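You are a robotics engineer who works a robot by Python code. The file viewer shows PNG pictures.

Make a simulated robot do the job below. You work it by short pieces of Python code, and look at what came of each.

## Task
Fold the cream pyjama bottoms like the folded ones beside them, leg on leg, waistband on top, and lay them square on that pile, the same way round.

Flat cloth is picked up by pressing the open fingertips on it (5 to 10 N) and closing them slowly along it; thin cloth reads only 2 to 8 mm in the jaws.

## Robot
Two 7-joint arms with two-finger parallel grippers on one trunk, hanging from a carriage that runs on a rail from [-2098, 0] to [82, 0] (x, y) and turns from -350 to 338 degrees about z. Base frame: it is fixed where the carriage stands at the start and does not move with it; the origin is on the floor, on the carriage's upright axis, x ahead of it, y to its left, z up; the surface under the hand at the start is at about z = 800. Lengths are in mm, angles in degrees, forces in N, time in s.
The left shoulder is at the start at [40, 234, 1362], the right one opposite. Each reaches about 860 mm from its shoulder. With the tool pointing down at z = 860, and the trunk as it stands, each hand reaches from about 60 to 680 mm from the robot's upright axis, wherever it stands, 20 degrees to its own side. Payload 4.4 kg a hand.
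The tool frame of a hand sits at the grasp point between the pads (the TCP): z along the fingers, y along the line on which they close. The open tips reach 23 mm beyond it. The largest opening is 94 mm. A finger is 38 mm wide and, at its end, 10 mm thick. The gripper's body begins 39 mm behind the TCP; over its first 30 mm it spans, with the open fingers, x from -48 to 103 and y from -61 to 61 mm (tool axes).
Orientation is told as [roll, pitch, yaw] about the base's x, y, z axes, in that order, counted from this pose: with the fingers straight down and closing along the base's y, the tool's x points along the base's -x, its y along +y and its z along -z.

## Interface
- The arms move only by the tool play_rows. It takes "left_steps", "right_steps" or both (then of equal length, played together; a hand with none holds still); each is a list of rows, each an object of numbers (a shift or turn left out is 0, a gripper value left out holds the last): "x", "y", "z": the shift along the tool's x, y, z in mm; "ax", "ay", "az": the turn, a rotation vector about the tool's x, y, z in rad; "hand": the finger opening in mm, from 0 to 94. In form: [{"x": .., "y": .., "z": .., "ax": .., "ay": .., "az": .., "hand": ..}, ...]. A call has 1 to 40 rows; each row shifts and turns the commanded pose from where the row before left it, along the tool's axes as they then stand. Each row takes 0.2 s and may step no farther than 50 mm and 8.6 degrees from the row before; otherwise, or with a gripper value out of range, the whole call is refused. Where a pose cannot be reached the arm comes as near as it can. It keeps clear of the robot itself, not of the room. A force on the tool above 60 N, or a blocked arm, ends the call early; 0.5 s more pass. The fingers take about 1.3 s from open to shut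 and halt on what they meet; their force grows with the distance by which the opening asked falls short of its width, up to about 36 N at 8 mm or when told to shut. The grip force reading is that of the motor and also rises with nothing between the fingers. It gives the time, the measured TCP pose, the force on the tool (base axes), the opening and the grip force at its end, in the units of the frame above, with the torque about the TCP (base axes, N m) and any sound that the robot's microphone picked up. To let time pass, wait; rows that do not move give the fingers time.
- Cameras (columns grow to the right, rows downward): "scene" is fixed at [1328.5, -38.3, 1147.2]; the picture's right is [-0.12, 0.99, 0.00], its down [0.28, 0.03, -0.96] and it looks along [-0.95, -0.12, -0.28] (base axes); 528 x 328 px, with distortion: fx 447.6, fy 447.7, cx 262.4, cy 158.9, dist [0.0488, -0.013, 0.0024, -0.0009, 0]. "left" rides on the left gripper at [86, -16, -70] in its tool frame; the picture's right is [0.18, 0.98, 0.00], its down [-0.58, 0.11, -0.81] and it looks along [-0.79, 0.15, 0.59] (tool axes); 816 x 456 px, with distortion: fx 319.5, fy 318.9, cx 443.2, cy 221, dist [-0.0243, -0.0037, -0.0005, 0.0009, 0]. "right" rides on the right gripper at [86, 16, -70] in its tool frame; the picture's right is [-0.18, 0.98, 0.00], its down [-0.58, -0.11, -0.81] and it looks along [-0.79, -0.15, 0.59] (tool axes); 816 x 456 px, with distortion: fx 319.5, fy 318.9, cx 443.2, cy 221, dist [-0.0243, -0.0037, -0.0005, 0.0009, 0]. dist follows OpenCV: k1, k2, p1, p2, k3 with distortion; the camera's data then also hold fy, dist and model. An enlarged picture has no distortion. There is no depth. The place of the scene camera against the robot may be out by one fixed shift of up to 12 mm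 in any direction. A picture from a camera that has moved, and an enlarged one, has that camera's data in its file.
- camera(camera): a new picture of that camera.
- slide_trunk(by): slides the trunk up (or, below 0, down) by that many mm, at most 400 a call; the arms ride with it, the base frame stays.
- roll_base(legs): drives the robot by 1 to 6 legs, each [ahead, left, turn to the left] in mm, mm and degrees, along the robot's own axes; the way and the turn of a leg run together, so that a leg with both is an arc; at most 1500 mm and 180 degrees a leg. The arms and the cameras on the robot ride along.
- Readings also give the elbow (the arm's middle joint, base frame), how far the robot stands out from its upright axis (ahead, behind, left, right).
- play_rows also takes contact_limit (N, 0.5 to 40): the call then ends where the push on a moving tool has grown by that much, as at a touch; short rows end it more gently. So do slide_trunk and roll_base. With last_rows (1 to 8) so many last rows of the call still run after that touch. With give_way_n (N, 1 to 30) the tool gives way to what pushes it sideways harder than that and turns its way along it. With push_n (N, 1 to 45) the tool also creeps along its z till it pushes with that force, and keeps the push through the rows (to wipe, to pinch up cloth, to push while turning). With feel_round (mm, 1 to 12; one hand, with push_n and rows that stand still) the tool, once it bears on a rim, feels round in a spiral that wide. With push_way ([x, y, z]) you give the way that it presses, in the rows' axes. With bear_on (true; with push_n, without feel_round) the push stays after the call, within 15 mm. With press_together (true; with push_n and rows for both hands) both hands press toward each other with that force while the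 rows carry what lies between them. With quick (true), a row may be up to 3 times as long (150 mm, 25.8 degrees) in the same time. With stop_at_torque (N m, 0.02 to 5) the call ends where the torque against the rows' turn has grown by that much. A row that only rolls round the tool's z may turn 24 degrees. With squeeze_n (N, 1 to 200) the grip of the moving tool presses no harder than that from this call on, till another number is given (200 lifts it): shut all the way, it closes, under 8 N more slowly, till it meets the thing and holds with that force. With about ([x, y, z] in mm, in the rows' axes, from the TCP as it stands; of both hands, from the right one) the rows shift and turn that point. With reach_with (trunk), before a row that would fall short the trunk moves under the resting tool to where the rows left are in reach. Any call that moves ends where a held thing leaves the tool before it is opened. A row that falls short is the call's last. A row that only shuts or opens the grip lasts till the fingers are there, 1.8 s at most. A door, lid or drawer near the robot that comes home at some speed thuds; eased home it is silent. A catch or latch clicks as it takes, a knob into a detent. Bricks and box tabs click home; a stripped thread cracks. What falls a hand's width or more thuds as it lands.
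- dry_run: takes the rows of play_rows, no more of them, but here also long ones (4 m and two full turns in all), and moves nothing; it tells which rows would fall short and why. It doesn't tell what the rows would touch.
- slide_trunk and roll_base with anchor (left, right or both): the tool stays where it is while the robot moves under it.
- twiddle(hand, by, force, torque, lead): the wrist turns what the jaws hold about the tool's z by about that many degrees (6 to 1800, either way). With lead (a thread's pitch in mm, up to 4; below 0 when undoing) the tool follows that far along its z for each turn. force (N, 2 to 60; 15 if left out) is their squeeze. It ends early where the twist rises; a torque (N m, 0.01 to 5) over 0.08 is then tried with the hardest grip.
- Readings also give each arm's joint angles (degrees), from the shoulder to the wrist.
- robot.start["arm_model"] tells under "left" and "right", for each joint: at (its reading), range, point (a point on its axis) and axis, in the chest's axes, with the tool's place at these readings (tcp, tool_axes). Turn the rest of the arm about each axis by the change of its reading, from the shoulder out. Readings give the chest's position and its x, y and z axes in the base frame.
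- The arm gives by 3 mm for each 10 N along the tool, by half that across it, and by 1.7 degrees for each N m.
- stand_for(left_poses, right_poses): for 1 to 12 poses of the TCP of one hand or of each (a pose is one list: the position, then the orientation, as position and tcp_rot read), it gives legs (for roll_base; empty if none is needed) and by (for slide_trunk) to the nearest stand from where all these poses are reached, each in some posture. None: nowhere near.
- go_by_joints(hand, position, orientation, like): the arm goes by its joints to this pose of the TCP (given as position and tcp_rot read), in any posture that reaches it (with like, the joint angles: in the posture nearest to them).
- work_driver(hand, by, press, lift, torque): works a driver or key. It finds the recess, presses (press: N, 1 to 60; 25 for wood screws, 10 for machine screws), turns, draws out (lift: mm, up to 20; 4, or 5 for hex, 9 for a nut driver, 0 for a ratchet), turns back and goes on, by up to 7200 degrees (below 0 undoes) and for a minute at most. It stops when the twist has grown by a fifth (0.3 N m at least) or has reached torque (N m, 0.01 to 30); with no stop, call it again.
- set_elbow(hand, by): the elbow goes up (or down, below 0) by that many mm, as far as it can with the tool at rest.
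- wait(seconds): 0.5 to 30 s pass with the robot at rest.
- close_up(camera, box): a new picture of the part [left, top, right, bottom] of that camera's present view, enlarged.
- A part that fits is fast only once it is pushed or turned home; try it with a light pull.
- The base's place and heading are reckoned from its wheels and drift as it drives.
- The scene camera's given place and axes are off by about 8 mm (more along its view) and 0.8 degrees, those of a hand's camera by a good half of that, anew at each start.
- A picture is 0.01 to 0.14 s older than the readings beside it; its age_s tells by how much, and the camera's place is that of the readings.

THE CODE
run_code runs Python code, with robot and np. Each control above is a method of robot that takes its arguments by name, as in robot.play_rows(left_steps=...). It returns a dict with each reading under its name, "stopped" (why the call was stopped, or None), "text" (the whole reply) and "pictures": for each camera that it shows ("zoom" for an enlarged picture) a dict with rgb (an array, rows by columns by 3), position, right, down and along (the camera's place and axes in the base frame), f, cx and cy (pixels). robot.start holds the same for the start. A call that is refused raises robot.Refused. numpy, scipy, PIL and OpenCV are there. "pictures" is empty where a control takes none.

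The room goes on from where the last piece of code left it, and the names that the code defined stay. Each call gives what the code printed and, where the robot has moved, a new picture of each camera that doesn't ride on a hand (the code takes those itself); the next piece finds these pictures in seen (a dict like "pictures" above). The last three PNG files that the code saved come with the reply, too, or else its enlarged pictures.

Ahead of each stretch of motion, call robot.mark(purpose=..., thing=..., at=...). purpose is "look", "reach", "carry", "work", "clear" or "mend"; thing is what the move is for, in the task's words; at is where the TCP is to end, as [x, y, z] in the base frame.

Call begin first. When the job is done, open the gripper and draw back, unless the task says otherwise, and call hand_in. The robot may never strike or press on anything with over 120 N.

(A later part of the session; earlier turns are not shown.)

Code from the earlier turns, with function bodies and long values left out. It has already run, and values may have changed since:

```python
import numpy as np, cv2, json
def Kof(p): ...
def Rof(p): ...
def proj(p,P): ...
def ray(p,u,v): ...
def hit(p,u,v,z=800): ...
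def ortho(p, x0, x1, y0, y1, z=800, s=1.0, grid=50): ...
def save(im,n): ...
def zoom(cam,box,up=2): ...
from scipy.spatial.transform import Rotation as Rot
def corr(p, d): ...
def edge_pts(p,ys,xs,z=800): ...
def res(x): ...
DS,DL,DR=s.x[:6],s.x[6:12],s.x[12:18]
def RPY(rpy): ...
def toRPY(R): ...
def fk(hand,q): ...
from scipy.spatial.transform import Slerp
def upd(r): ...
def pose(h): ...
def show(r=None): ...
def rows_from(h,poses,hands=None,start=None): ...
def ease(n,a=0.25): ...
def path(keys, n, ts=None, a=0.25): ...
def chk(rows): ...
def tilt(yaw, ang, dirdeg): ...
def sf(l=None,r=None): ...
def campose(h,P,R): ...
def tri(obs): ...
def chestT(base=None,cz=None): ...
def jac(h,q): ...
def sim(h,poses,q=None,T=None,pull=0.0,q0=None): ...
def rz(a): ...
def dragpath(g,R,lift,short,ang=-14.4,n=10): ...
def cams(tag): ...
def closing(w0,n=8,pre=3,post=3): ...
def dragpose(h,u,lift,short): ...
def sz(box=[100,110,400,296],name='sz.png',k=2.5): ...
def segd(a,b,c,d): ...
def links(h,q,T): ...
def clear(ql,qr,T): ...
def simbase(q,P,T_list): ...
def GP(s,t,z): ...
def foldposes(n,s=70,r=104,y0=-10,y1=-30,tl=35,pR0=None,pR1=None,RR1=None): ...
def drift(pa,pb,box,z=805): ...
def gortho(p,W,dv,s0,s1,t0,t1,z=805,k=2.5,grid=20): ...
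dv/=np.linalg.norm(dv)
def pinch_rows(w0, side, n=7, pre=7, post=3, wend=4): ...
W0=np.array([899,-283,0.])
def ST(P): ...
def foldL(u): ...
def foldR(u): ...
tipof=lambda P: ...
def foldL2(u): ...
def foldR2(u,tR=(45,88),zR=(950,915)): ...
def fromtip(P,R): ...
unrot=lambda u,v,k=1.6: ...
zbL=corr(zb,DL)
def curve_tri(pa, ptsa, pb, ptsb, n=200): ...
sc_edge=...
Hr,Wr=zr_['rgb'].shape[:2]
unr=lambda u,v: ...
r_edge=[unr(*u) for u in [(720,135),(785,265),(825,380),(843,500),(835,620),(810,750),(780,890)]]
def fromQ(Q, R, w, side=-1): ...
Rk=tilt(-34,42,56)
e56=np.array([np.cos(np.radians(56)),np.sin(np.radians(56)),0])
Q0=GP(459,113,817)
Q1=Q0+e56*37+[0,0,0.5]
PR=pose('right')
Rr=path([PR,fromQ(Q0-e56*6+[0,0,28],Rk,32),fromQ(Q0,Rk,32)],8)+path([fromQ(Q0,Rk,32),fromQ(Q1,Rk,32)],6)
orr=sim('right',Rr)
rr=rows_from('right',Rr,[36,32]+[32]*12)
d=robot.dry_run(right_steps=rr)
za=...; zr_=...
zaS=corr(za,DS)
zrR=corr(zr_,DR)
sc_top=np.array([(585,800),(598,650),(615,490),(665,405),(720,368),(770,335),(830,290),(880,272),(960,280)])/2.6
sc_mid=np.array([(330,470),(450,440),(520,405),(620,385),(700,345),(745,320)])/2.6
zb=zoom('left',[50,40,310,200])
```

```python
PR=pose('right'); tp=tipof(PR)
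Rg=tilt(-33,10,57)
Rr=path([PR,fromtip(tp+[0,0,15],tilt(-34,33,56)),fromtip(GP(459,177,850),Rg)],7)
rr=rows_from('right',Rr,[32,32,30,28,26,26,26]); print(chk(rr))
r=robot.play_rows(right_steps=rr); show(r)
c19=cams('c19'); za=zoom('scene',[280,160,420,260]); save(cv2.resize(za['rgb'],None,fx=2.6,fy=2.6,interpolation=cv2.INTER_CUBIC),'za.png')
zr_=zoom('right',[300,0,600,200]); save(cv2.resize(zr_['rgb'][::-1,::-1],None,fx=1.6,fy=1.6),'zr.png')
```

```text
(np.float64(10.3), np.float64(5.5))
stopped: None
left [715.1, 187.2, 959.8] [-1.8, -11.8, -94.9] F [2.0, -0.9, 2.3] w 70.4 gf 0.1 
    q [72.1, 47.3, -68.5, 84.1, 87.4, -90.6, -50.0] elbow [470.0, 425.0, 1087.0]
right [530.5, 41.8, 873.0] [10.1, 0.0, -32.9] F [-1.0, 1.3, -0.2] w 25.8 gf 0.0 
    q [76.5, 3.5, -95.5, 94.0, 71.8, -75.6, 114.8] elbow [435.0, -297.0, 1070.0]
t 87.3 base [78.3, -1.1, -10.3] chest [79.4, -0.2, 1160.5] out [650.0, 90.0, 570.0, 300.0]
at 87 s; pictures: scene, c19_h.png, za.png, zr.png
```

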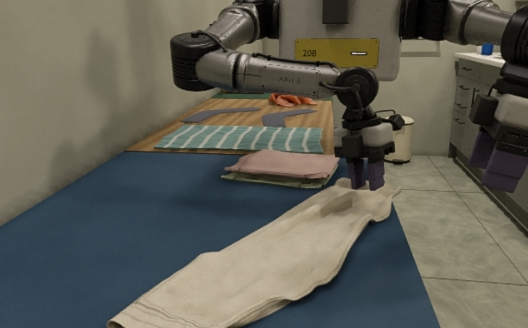

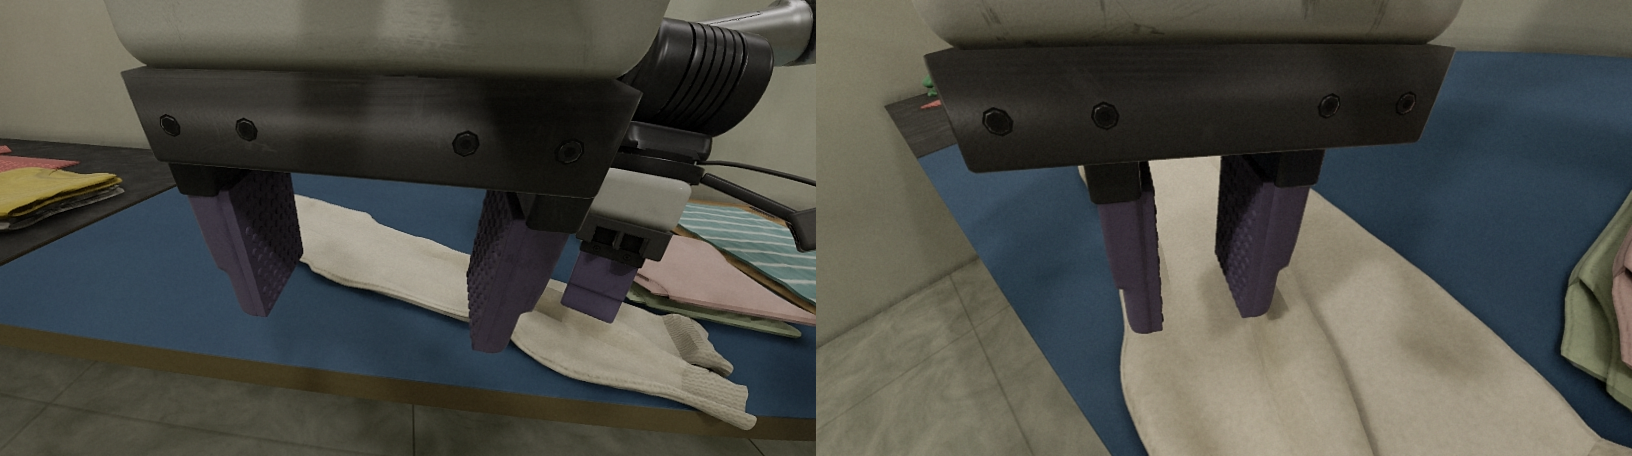

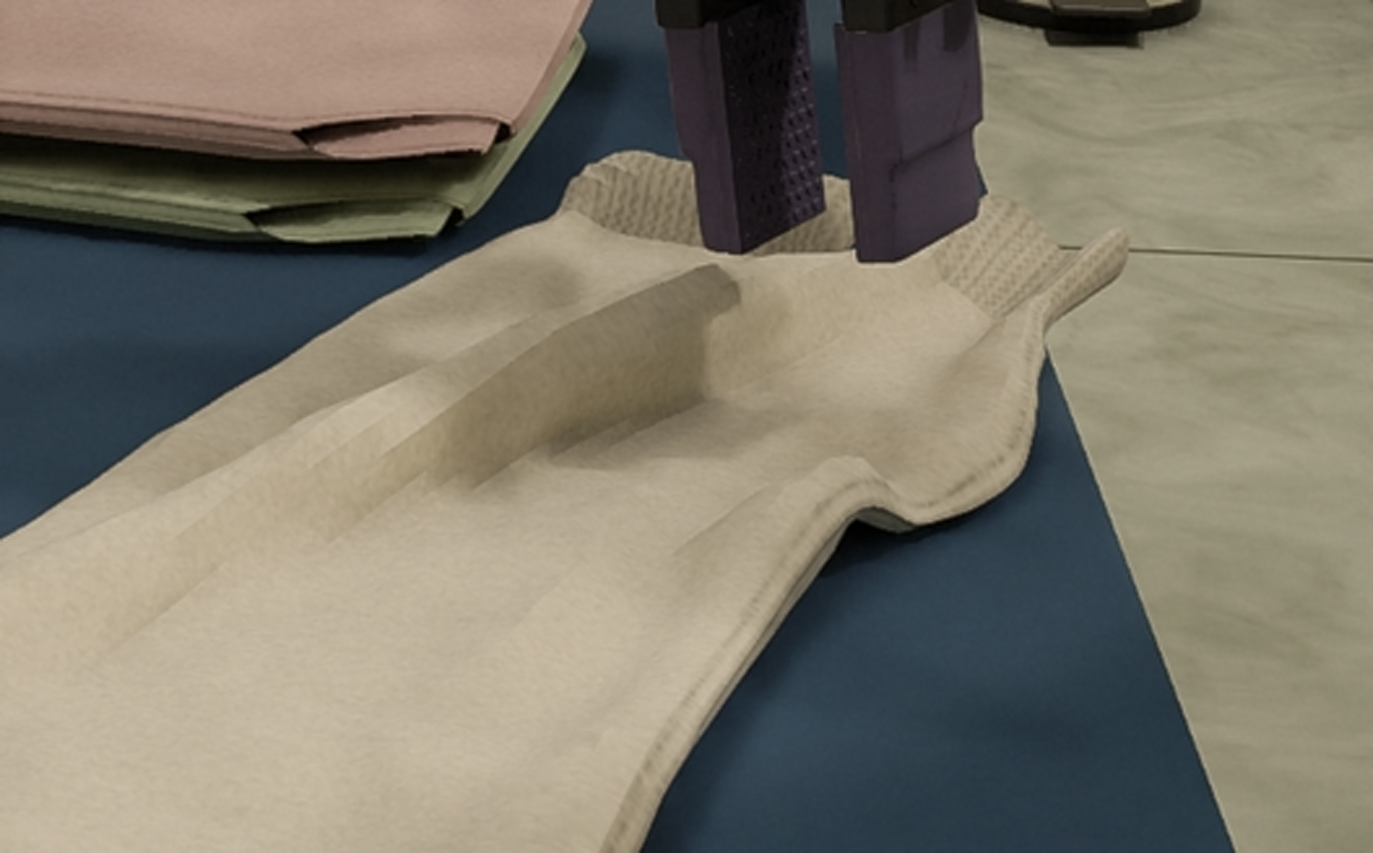

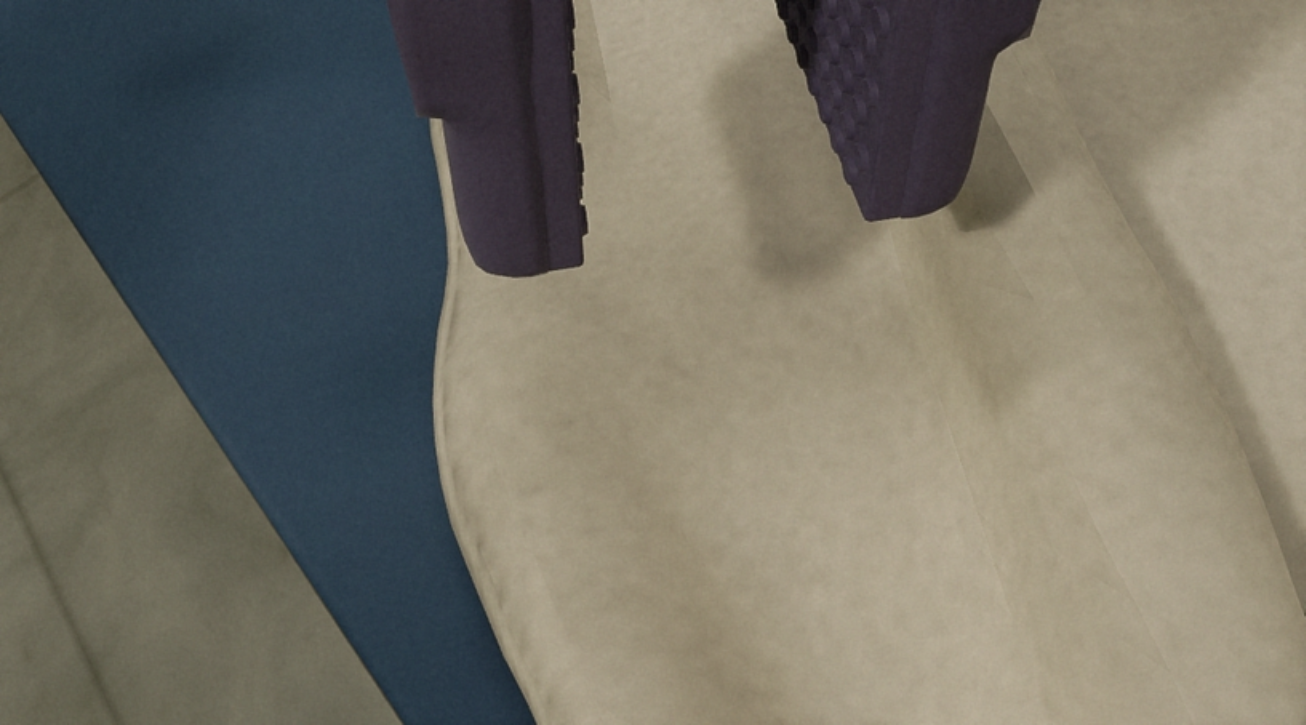

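```python
PR=pose('right')
Rr=path([PR,fromtip(GP(520,178,885),tilt(-30,5,57)),fromtip(GP(600,175,895),tilt(-30,0,57))],8)
orr=sim('right',Rr); print(orr[-1])
rr=rows_from('right',Rr,[32,40,48,56,64,70,70,70]); print(chk(rr))
robot.mark(purpose='mend',thing='cuff of the upper leg',at=GP(575,195,830).tolist())
r=robot.play_rows(right_steps=rr); show(r)
c20=cams('c20'); za=zoom('scene',[270,165,420,275]); save(cv2.resize(za['rgb'],None,fx=2.6,fy=2.6,interpolation=cv2.INTER_CUBIC),'za.png')
save(np.vstack([gortho(c20['left'],W0,dv,-40,660,-20,260,z=806,k=2.2),gortho(c20['right'],W0,dv,-40,660,-20,260,z=806,k=2.2)]),'g12.png')
```

```text
(array([ 79.69,  -6.9 , -95.37, 106.39,  79.02, -88.98, 133.23]), array([ 444.84, -230.06, 1091.79]), np.float64(3.7017745498008596e-05))
(np.float64(23.0), np.float64(1.9))
stopped: None
left [715.1, 187.6, 959.8] [-1.9, -11.8, -94.9] F [-0.7, -1.3, 1.6] w 70.4 gf 0.1 
    q [72.1, 47.3, -68.5, 84.1, 87.3, -90.5, -50.0] elbow [470.0, 425.0, 1087.0]
right [400.3, 94.2, 918.3] [0.2, -0.1, -30.4] F [-0.3, -0.3, -0.6] w 69.7 gf 0.1 
    q [79.3, -6.9, -95.2, 106.5, 78.5, -89.3, 133.6] elbow [444.0, -230.0, 1090.0]
t 89.3 base [78.3, -1.2, -10.3] chest [79.4, 0.1, 1161.3] out [650.0, 90.0, 570.0, 300.0]
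at 89 s; pictures: scene, c20_h.png, za.png, g12.png
```

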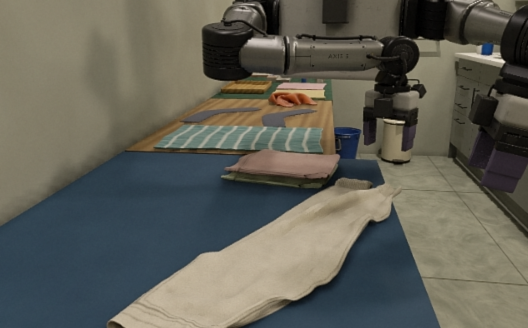

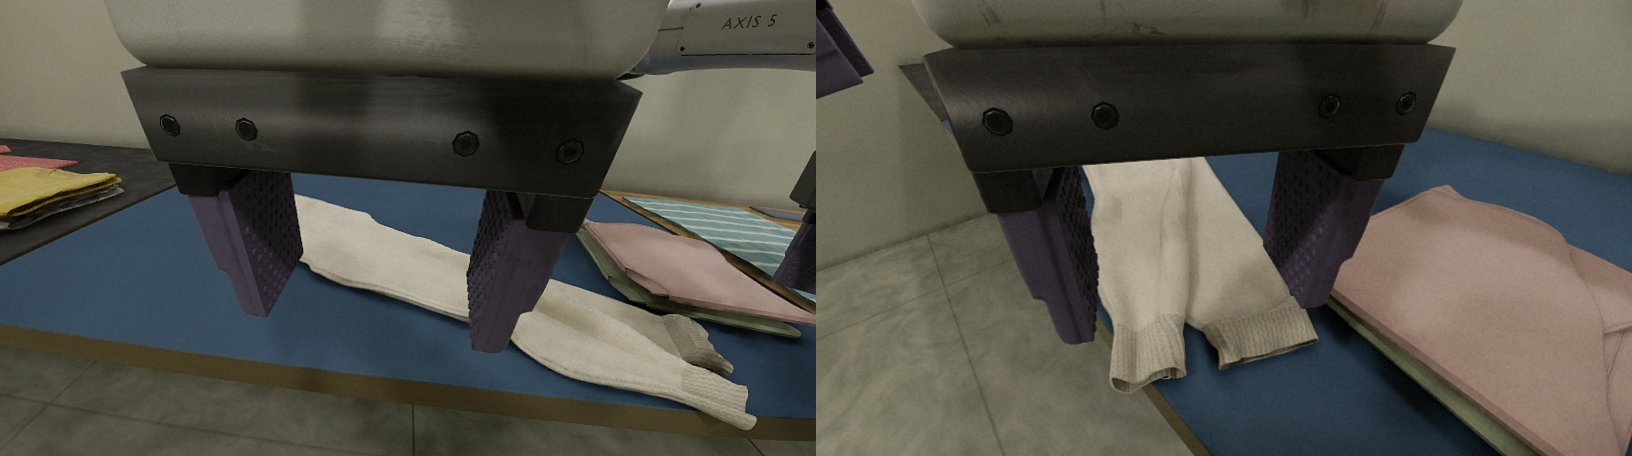

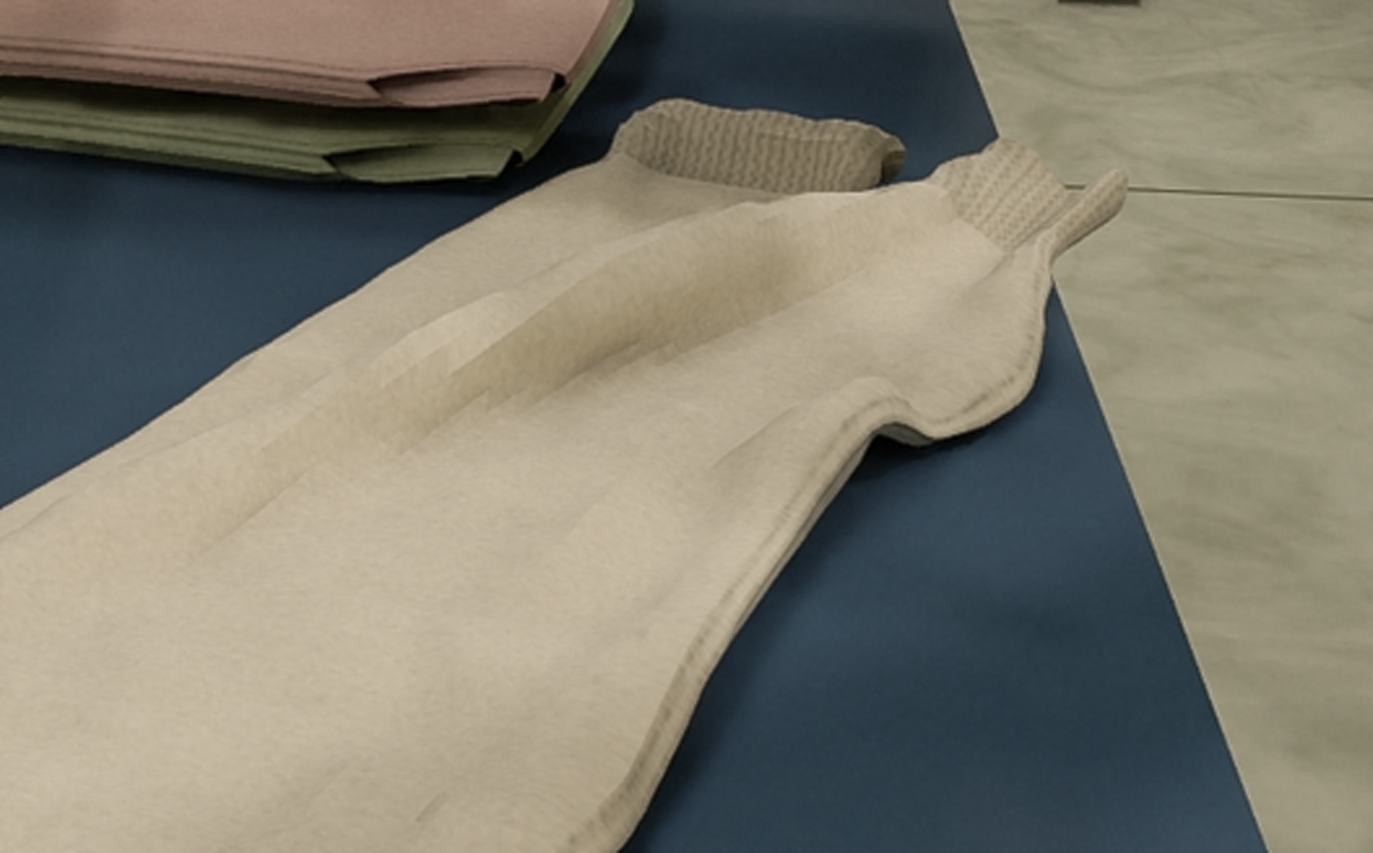

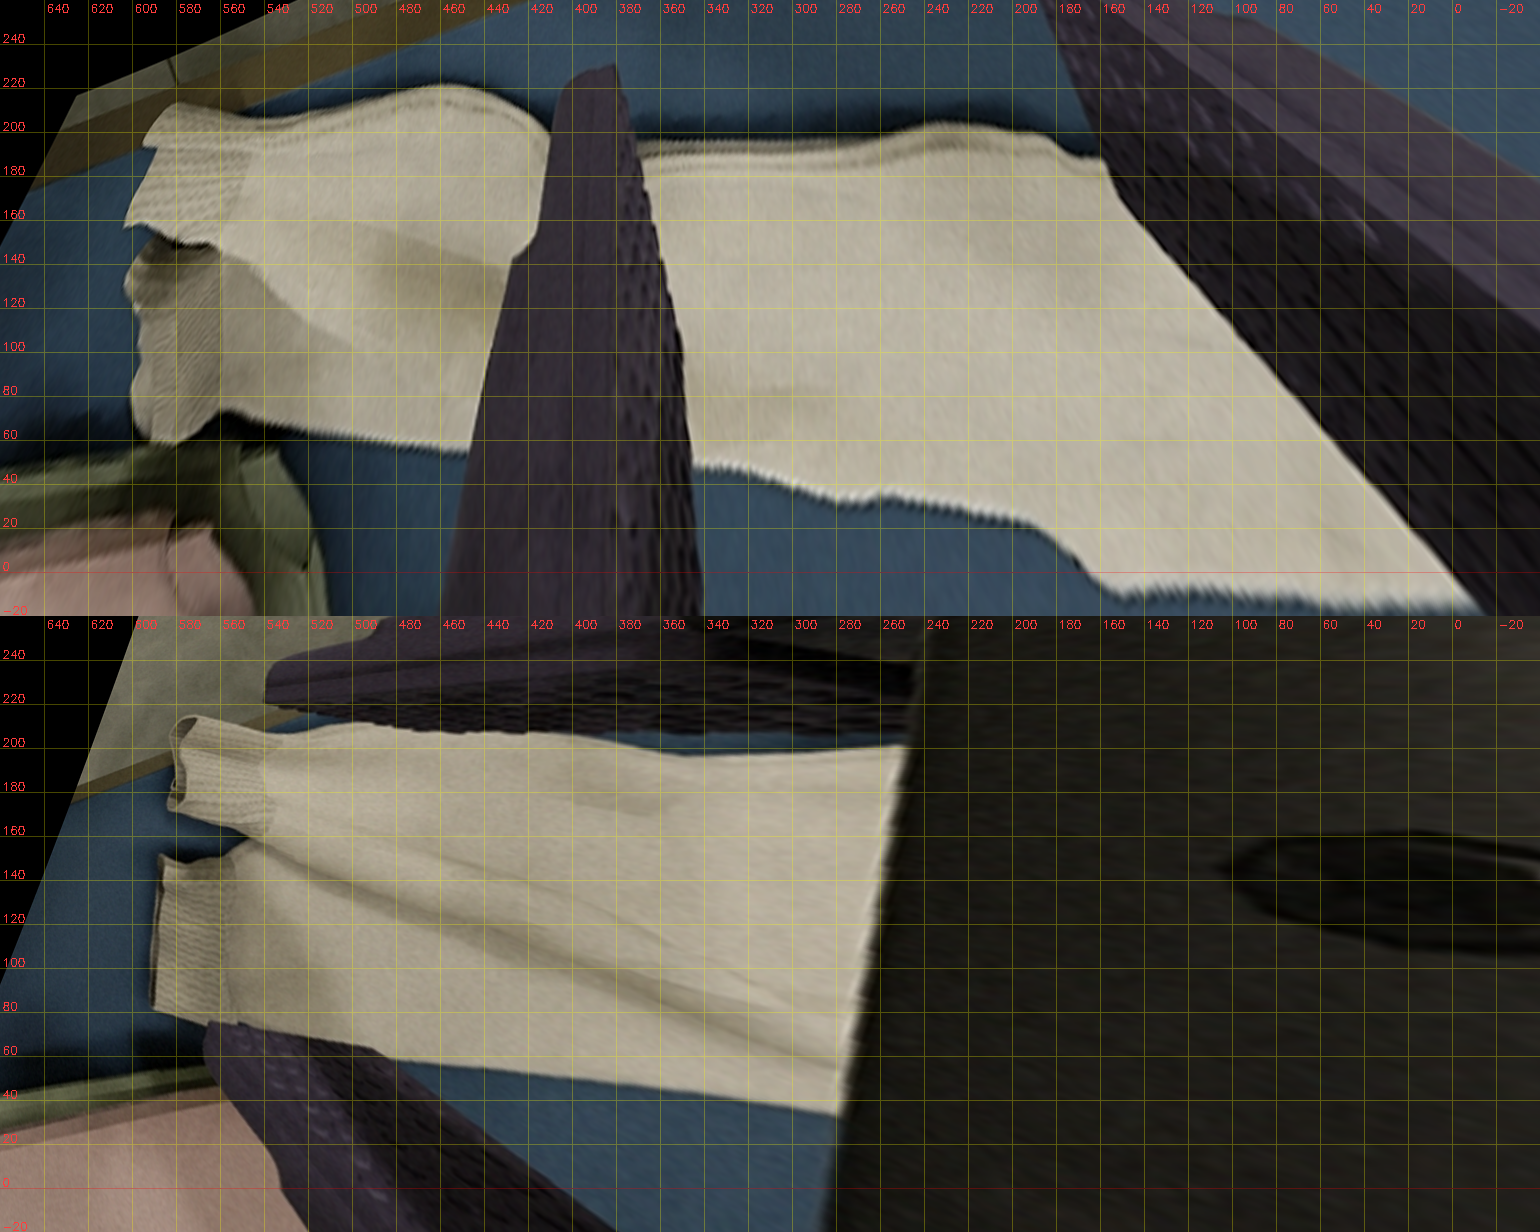

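```python
zr_=zoom('right',[390,50,550,160]); save(cv2.resize(zr_['rgb'][::-1,::-1],None,fx=1.6,fy=1.6),'zr.png')
zr2=zoom('right',[380,110,570,300]); save(cv2.resize(zr2['rgb'][::-1,::-1],None,fx=1.8,fy=1.8),'zr2.png')
zb=zoom('left',[40,20,240,150]); save(cv2.resize(zb['rgb'][::-1,::-1],None,fx=1.6,fy=1.6),'zb.png')
```

```text
at 89 s; pictures: zr.png, zr2.png, zb.png
```

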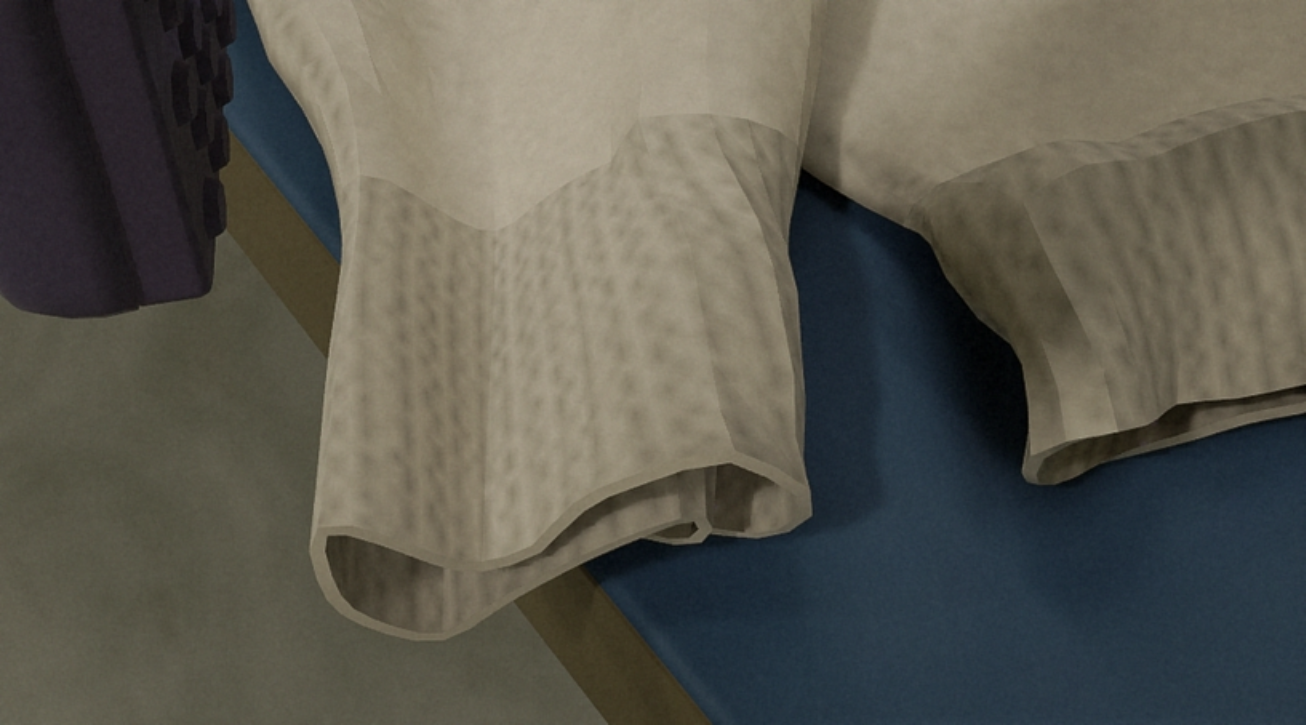

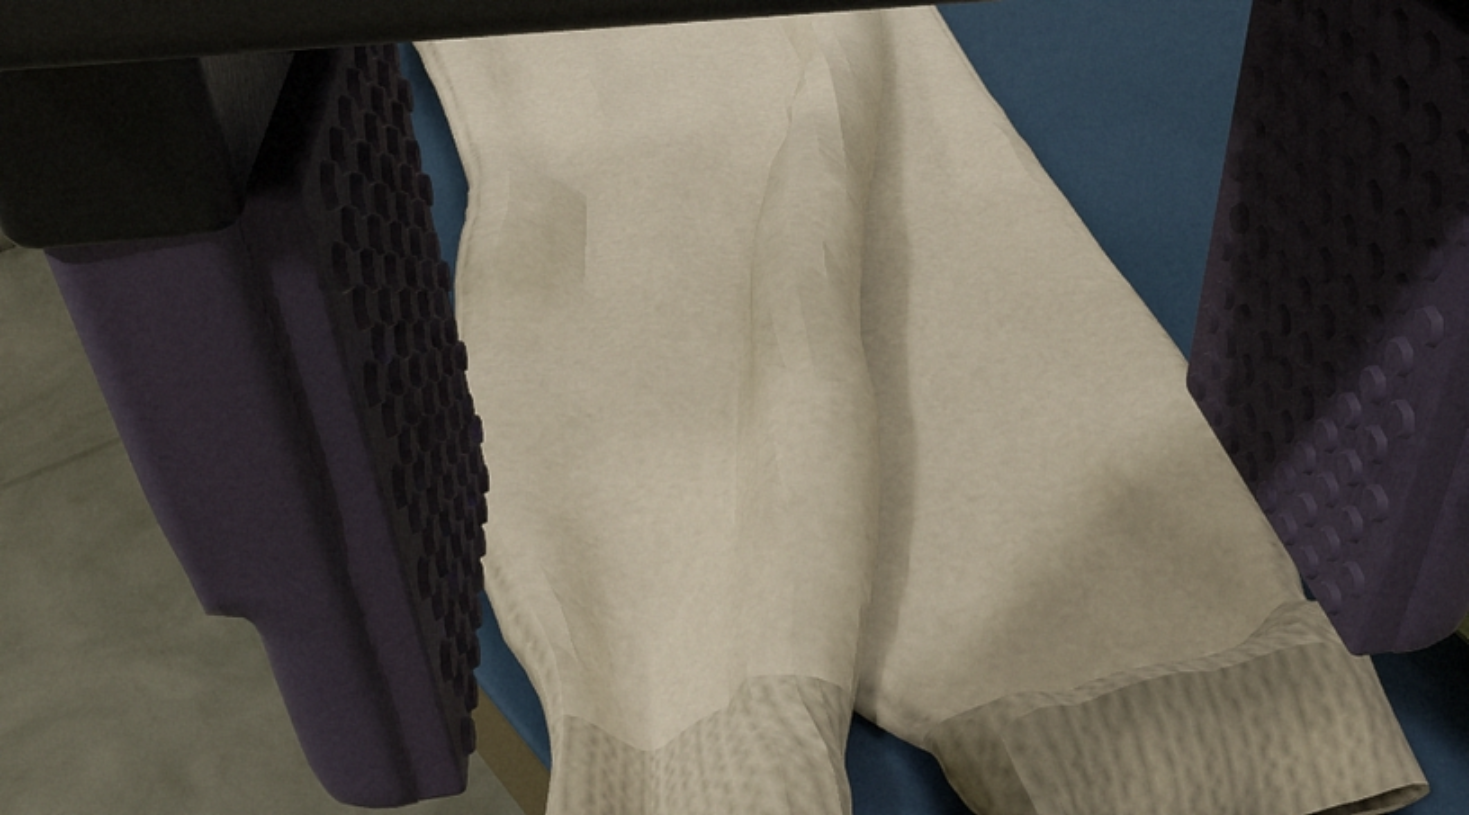

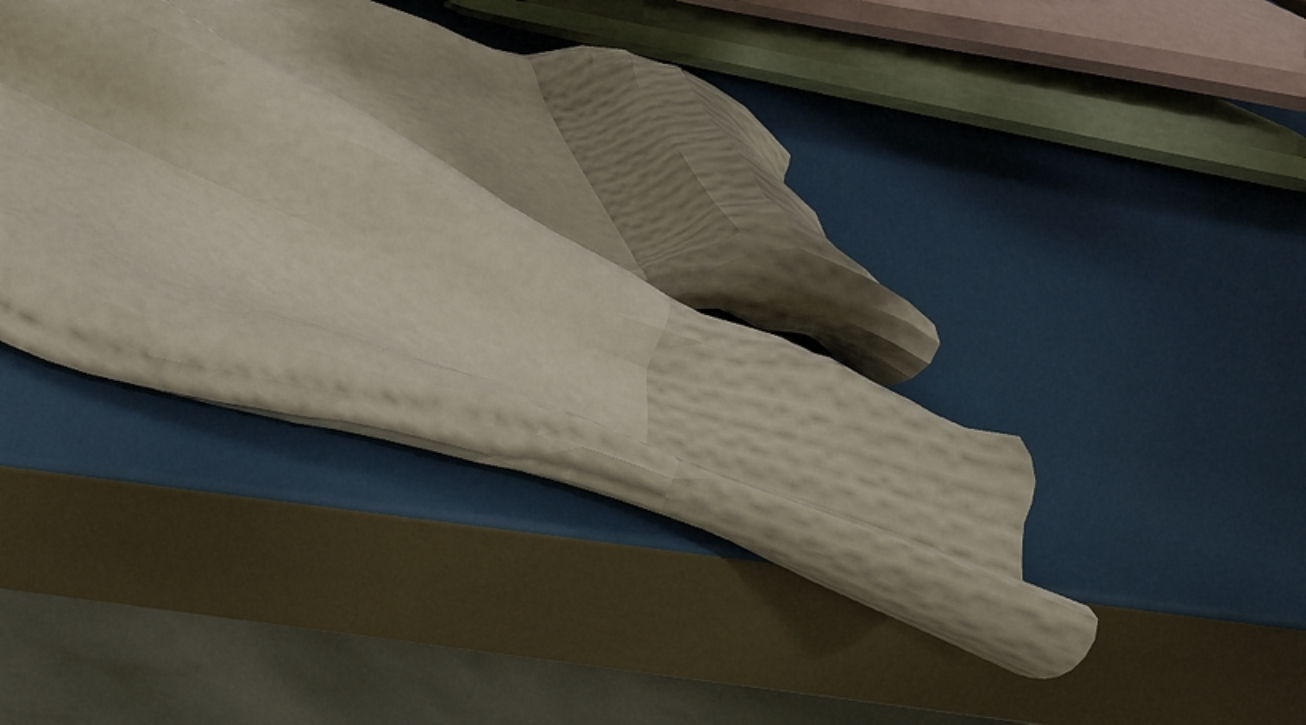

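```python
zrR=corr(zr_,DR); zbL=corr(zb,DL); zaS=corr(za,DS); H,Wd=zr_['rgb'].shape[:2]
for nm,ur,ul,us_ in (('B outer end',(318,535),(1090,612),(1120,175)),('B outer rib start',(360,178),(678,460),(1045,240)),('B inner end top',(725,455),(1020,437),(1005,140)),('B valley rib start',(490,230),(648,440),(1005,250)),('A outer end',(1028,470),(935,345),(903,155))):
    X,e=tri([(zrR,unrot(*ur)),(zbL,unrot(*ul))]); X2,e2=tri([(zrR,unrot(*ur)),(zaS,(us_[0]/2.6,us_[1]/2.6))]); print(nm,X.round(1),ST(X).round(1),e,'| scene',X2.round(1),e2)
print('table edge L',[hit(zbL,*unrot(*u),800).round(1) for u in ((0,468),(700,553),(1300,630))],'R',[hit(zrR,*unrot(*u),800).round(1) for u in ((230,140),(590,575),(705,720))])
```

```text
B outer end [433.5 122.9 820.9] [579.3 214.2] [0.2, 0.2] | scene [435.  121.2 818.4] [1.0, 1.0]
B outer rib start [466.5 100.2 816.1] [540.3 204.7] [0.7, 0.7] | scene [469.7  97.5 812.4] [0.7, 0.7]
B inner end top [415.7  94.  822.7] [585.6 180.9] [0.7, 0.7] | scene [417.1  92.7 820.8] [0.1, 0.1]
B valley rib start [458.8  90.2 808.1] [544.1 192.7] [0.0, 0.0] | scene [460.4  89.  805.7] [0.5, 0.5]
A outer end [401.3  70.7 815.8] [590.9 154. ] [0.8, 0.8] | scene [403.   68.4 810.1] [0.4, 0.4]
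table edge L [array([562.2, 104.2, 800. ]), array([457.6, 103.4, 800. ]), array([372.1, 103.5, 800. ])] R [array([493.7, 102.5, 800. ]), array([426.3, 101.9, 800. ]), array([409.1, 102. , 800. ])]
at 89 s; pictures: none, as the robot has not moved
```

```python
Rc=tilt(-24,55,-114); e66=np.array([np.cos(np.radians(66)),np.sin(np.radians(66)),0])
Qc=np.array([431,104,808.5])
PL=pose('left'); PR=pose('right')
pre=fromQ(Qc+e66*38+[0,0,1],Rc,32,side=1)
L=path([PL,(np.array([560,215,905.]),tilt(-55,38,-114)),pre],14)
Rpark=(np.array([430,-190,985.]),RPY([0,0,-15]))
Rr=path([PR,(np.array([405,0,965.]),RPY([0,0,-26])),Rpark],10); Rr+=[Rr[-1]]*4
ol=sim('left',L); orr=sim('right',Rr); T=chestT()
for i in range(1,14,2): print(L[i][0].round(),ol[i][0].round(),ol[i][1].round(),round(ol[i][2],1),orr[i][0].round(),orr[i][1].round(),round(orr[i][2],1),clear(ol[i][0],orr[i][0],T))
rl=rows_from('left',L,list(np.linspace(70,32,6)[1:])+[32]*9); rr=rows_from('right',Rr); print(chk(rl),chk(rr)); d=robot.dry_run(left_steps=rl,right_steps=rr); print(d['text'])
```

```text
[694. 197. 955.] [ 70.  50. -67.  87.  91. -90. -45.] [ 457.  442. 1083.] 0.0 [ 81.  -2. -93. 112.  81. -91. 132.] [ 446. -265. 1104.] 0.0 (277, 327)
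[650. 209. 942.] [ 65.  56. -65.  94.  98. -87. -34.] [ 428.  474. 1075.] 0.0 [ 84.   9. -91. 120.  84. -92. 127.] [ 437. -332. 1122.] 0.0 (328, 326)
[604. 214. 924.] [ 58.  62. -64. 102. 105. -80. -23.] [ 395.  503. 1069.] 0.0 [ 85.  20. -89. 126.  86. -92. 117.] [ 412. -403. 1132.] 0.0 (352, 342)
[557. 215. 904.] [ 52.  68. -64. 108. 111. -71. -14.] [ 361.  528. 1068.] 0.0 [ 86.  33. -89. 129.  87. -91. 103.] [ 369. -471. 1140.] 0.0 (396, 374)
[512. 199. 879.] [ 46.  70. -66. 113. 115. -64.  -5.] [ 344.  537. 1062.] 0.0 [ 86.  39. -89. 129.  87. -91.  94.] [ 340. -504. 1142.] 0.0 (411, 399)
[470. 166. 850.] [ 41.  69. -68. 117. 117. -55.   5.] [ 338.  534. 1044.] 0.0 [ 86.  39. -89. 129.  87. -91.  94.] [ 340. -504. 1142.] 0.0 (383, 399)
[450. 148. 836.] [ 38.  67. -70. 118. 117. -50.   9.] [ 337.  530. 1032.] 0.0 [ 86.  39. -89. 129.  87. -91.  94.] [ 340. -504. 1142.] 0.0 (370, 399)
(np.float64(31.5), np.float64(7.3)) (np.float64(37.0), np.float64(2.1))
every row is in reach
at 89 s; pictures: scene
```

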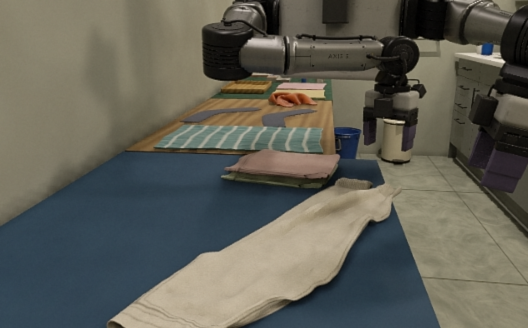

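```python
Rpark=(np.array([440,-125,955.]),RPY([0,0,55]))
Rr=path([PR,(np.array([410,0,950.]),RPY([0,0,5])),Rpark],14)
orr=sim('right',Rr); print([int(e[1]) for q,e,_ in orr],orr[-1],[clear(a[0],b[0],T)[0] for a,b in zip(ol,orr)])
rr=rows_from('right',Rr); print(chk(rr)); d=robot.dry_run(left_steps=rl,right_steps=rr); print(d['text'])
if d['text'].strip()=='every row is in reach' and min(e[1] for q,e,_ in orr)>-480:
    robot.mark(purpose='mend',thing='cuff of the upper leg',at=fromQ(Qc,Rc,32,1)[0].tolist())
    r=robot.play_rows(left_steps=rl,right_steps=rr); show(r)
    c21=cams('c21'); za=zoom('scene',[330,150,440,220]); save(cv2.resize(za['rgb'],None,fx=2.6,fy=2.6,interpolation=cv2.INTER_CUBIC),'za.png')
```

```text
[-235, -247, -264, -285, -305, -324, -344, -364, -382, -401, -418, -432, -441, -446] (array([ 87.85,  27.9 , -95.71, 124.44,  84.62, -85.56,  31.22]), array([ 387.47, -446.43, 1145.17]), np.float64(0.037179065972168725)) [252, 265, 284, 299, 293, 290, 290, 293, 296, 297, 297, 297, 297, 298]
(np.float64(21.4), np.float64(7.4))
every row is in reach
stopped: None
left [450.2, 147.0, 834.9] [-54.8, -0.1, -23.7] F [0.0, -3.3, 2.2] w 32.3 gf 0.0 
    q [37.5, 67.1, -69.3, 118.1, 115.9, -49.7, 9.6] elbow [336.0, 530.0, 1030.9]
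right [441.0, -124.6, 954.8] [0.2, 0.2, 55.2] F [-0.6, -1.1, -2.7] w 69.7 gf 0.1 
    q [87.4, 27.8, -95.2, 124.0, 84.8, -86.0, 30.7] elbow [388.0, -446.0, 1143.0]
t 92.6 base [78.3, -1.2, -10.3] chest [79.4, -0.0, 1161.2] out [460.0, 90.0, 640.0, 450.0]
at 93 s; pictures: scene, c21_h.png, za.png
```

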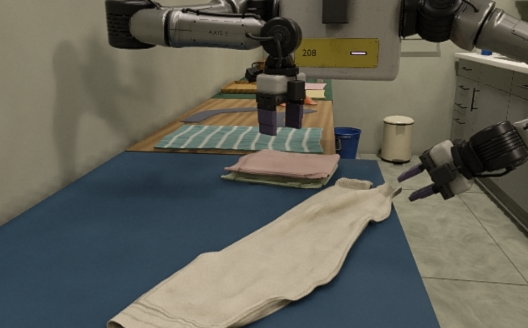

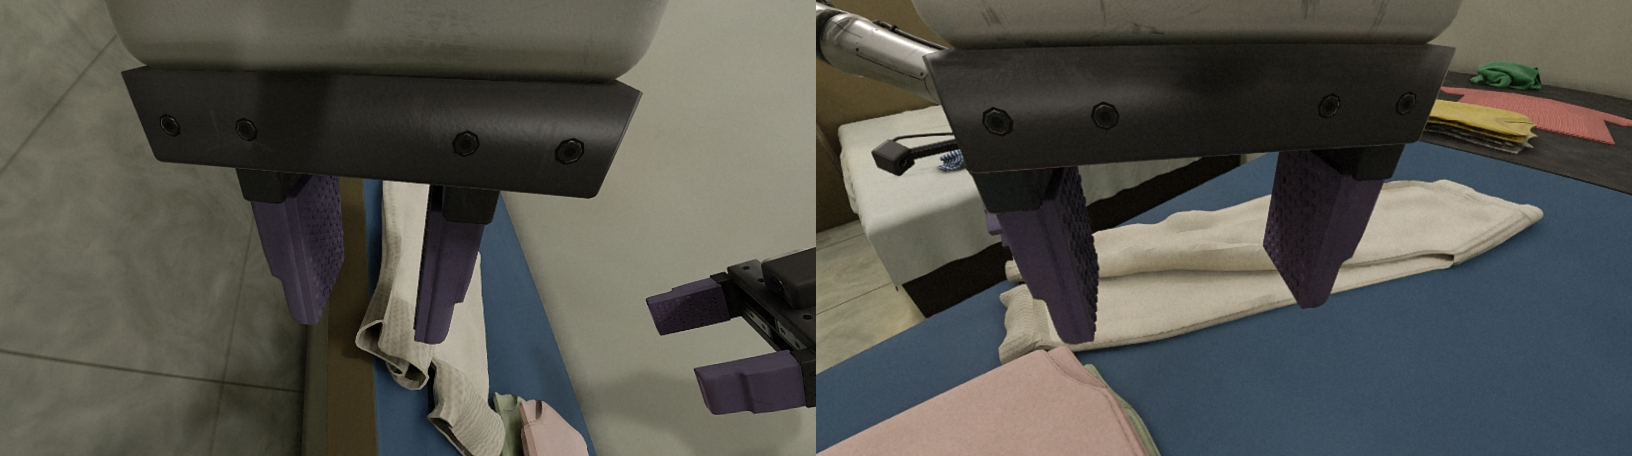

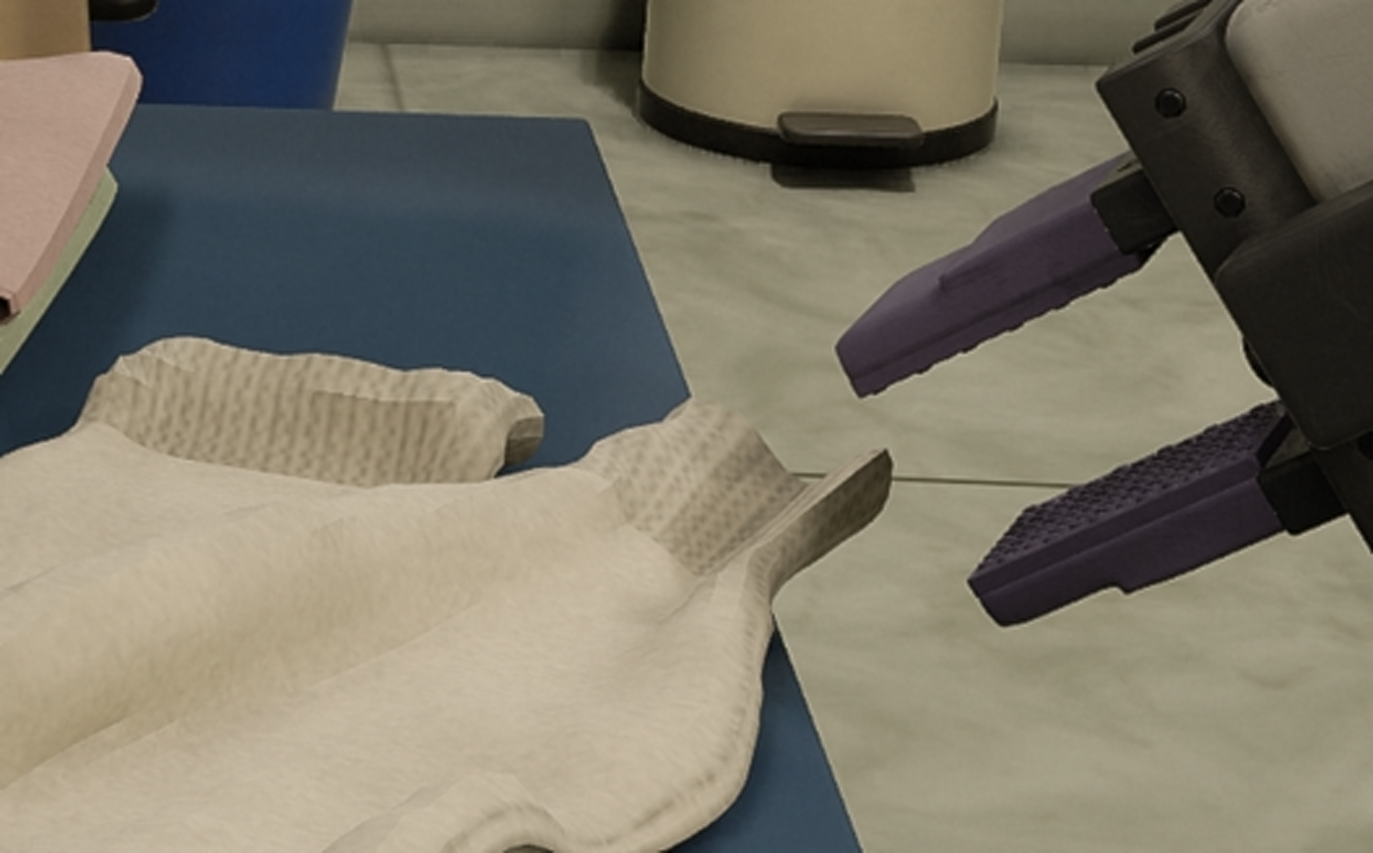

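```python
PL=pose('left')
L=path([PL,fromQ(Qc+e66*18+[0,0,-4],Rc,32,1),fromQ(Qc+e66*7+[0,0,-2.5],Rc,32,1),fromQ(Qc,Rc,32,1)],6)
r=robot.play_rows(left_steps=rows_from('left',L)); show(r)
za=zoom('scene',[330,150,440,220]); save(cv2.resize(za['rgb'],None,fx=2.6,fy=2.6,interpolation=cv2.INTER_CUBIC),'za.png')
zb=zoom('left',[320,40,560,200]); save(cv2.resize(zb['rgb'][::-1,::-1],None,fx=1.4,fy=1.4),'zb.png')
```

```text
stopped: None
left [435.5, 112.9, 835.6] [-55.0, 0.2, -24.2] F [0.4, -1.3, 1.2] w 32.3 gf 0.0 
    q [38.4, 63.3, -70.9, 120.8, 110.1, -47.6, 16.8] elbow [348.0, 515.0, 1015.0]
right [441.0, -124.5, 954.8] [0.2, 0.2, 55.1] F [0.0, -1.5, -2.4] w 69.7 gf 0.1 
    q [87.4, 27.7, -95.3, 124.0, 84.8, -86.0, 30.8] elbow [388.0, -446.0, 1143.0]
t 94.1 base [78.3, -1.2, -10.3] chest [79.4, -0.0, 1161.2] out [460.0, 90.0, 630.0, 440.0]
at 94 s; pictures: scene, za.png, zb.png
```

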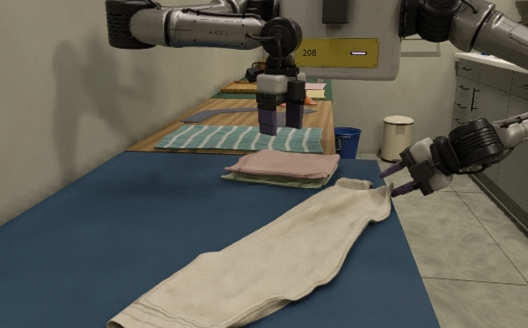

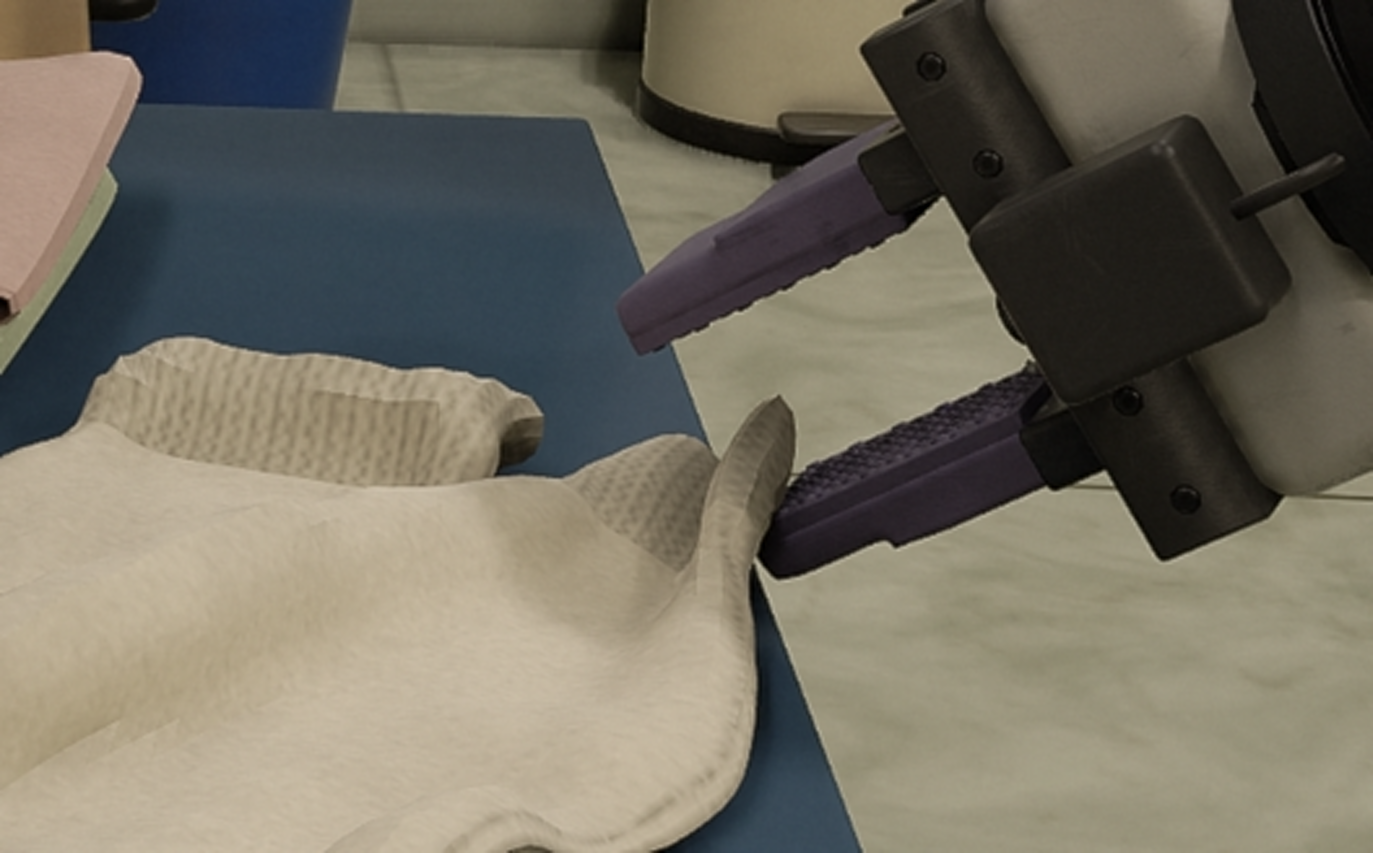

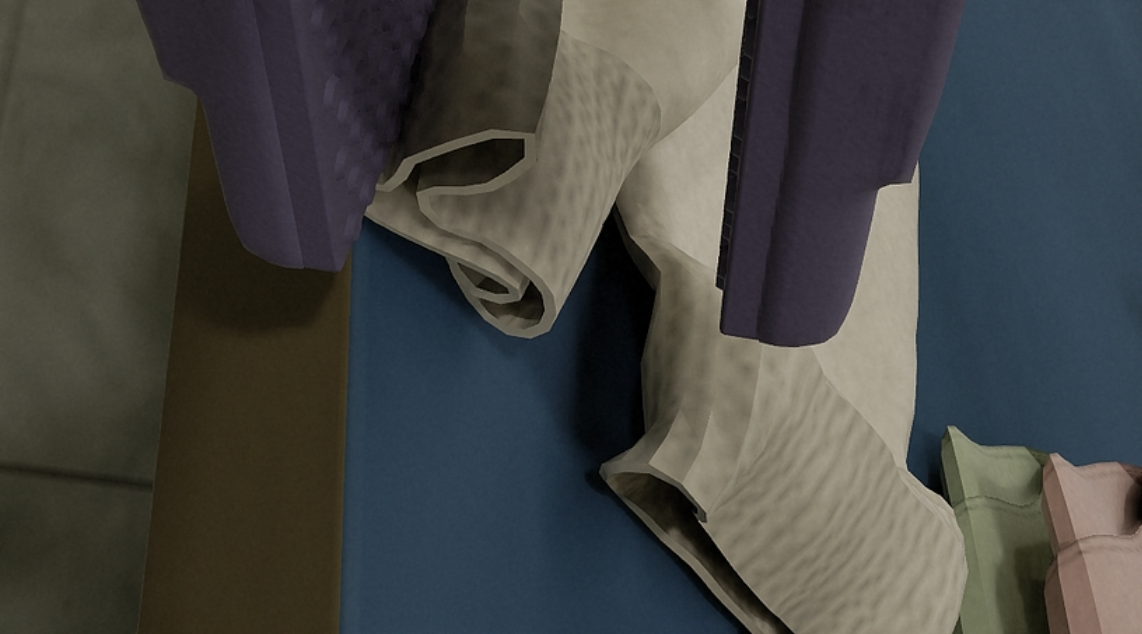

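```python
PL=pose('left'); Rc2=tilt(-24,34,-114); Qc2=Qc+[0,0,0.5]+np.array([0.913,-0.407,0])*3
pp=[];hs=[]
for k in ease(5):
    R=Slerp([0,1],Rot.from_matrix([Rc,Rc2]))(k).as_matrix(); w=32-6*k
    pp.append(fromQ(Qc+(Qc2-Qc)*k,R,w,1)); hs.append(w)
hs=[28,28,28,26,26]
ws=[20,14,8,0,0,0,0]; wp=[26,21,15,9,3,3,3]
for w,w2 in zip(ws,wp): pp.append(fromQ(Qc2,Rc2,w2,1)); hs.append(w)
r=robot.play_rows(left_steps=rows_from('left',pp,hs)); show(r)
za=zoom('scene',[330,150,440,220]); save(cv2.resize(za['rgb'],None,fx=2.2,fy=2.2,interpolation=cv2.INTER_CUBIC),'za.png')
zb=zoom('left',[320,40,560,200]); save(cv2.resize(zb['rgb'][::-1,::-1],None,fx=1.4,fy=1.4),'zb.png')
```

```text
stopped: None
left [437.7, 113.6, 828.8] [-34.1, -0.2, -23.8] F [1.8, -3.1, 0.7] w 2.7 gf 17.1 
    q [47.7, 61.2, -78.4, 127.0, 82.6, -55.5, 43.7] elbow [375.0, 502.0, 1027.0]
right [441.0, -124.6, 954.8] [0.2, 0.2, 55.1] F [-0.1, -0.9, -3.1] w 69.7 gf 0.1 
    q [87.4, 27.7, -95.3, 124.0, 84.7, -86.0, 30.8] elbow [388.0, -446.0, 1143.0]
t 96.9 base [78.3, -1.2, -10.3] chest [79.4, -0.1, 1161.7] out [460.0, 90.0, 620.0, 450.0]
at 97 s; pictures: scene, za.png, zb.png
```

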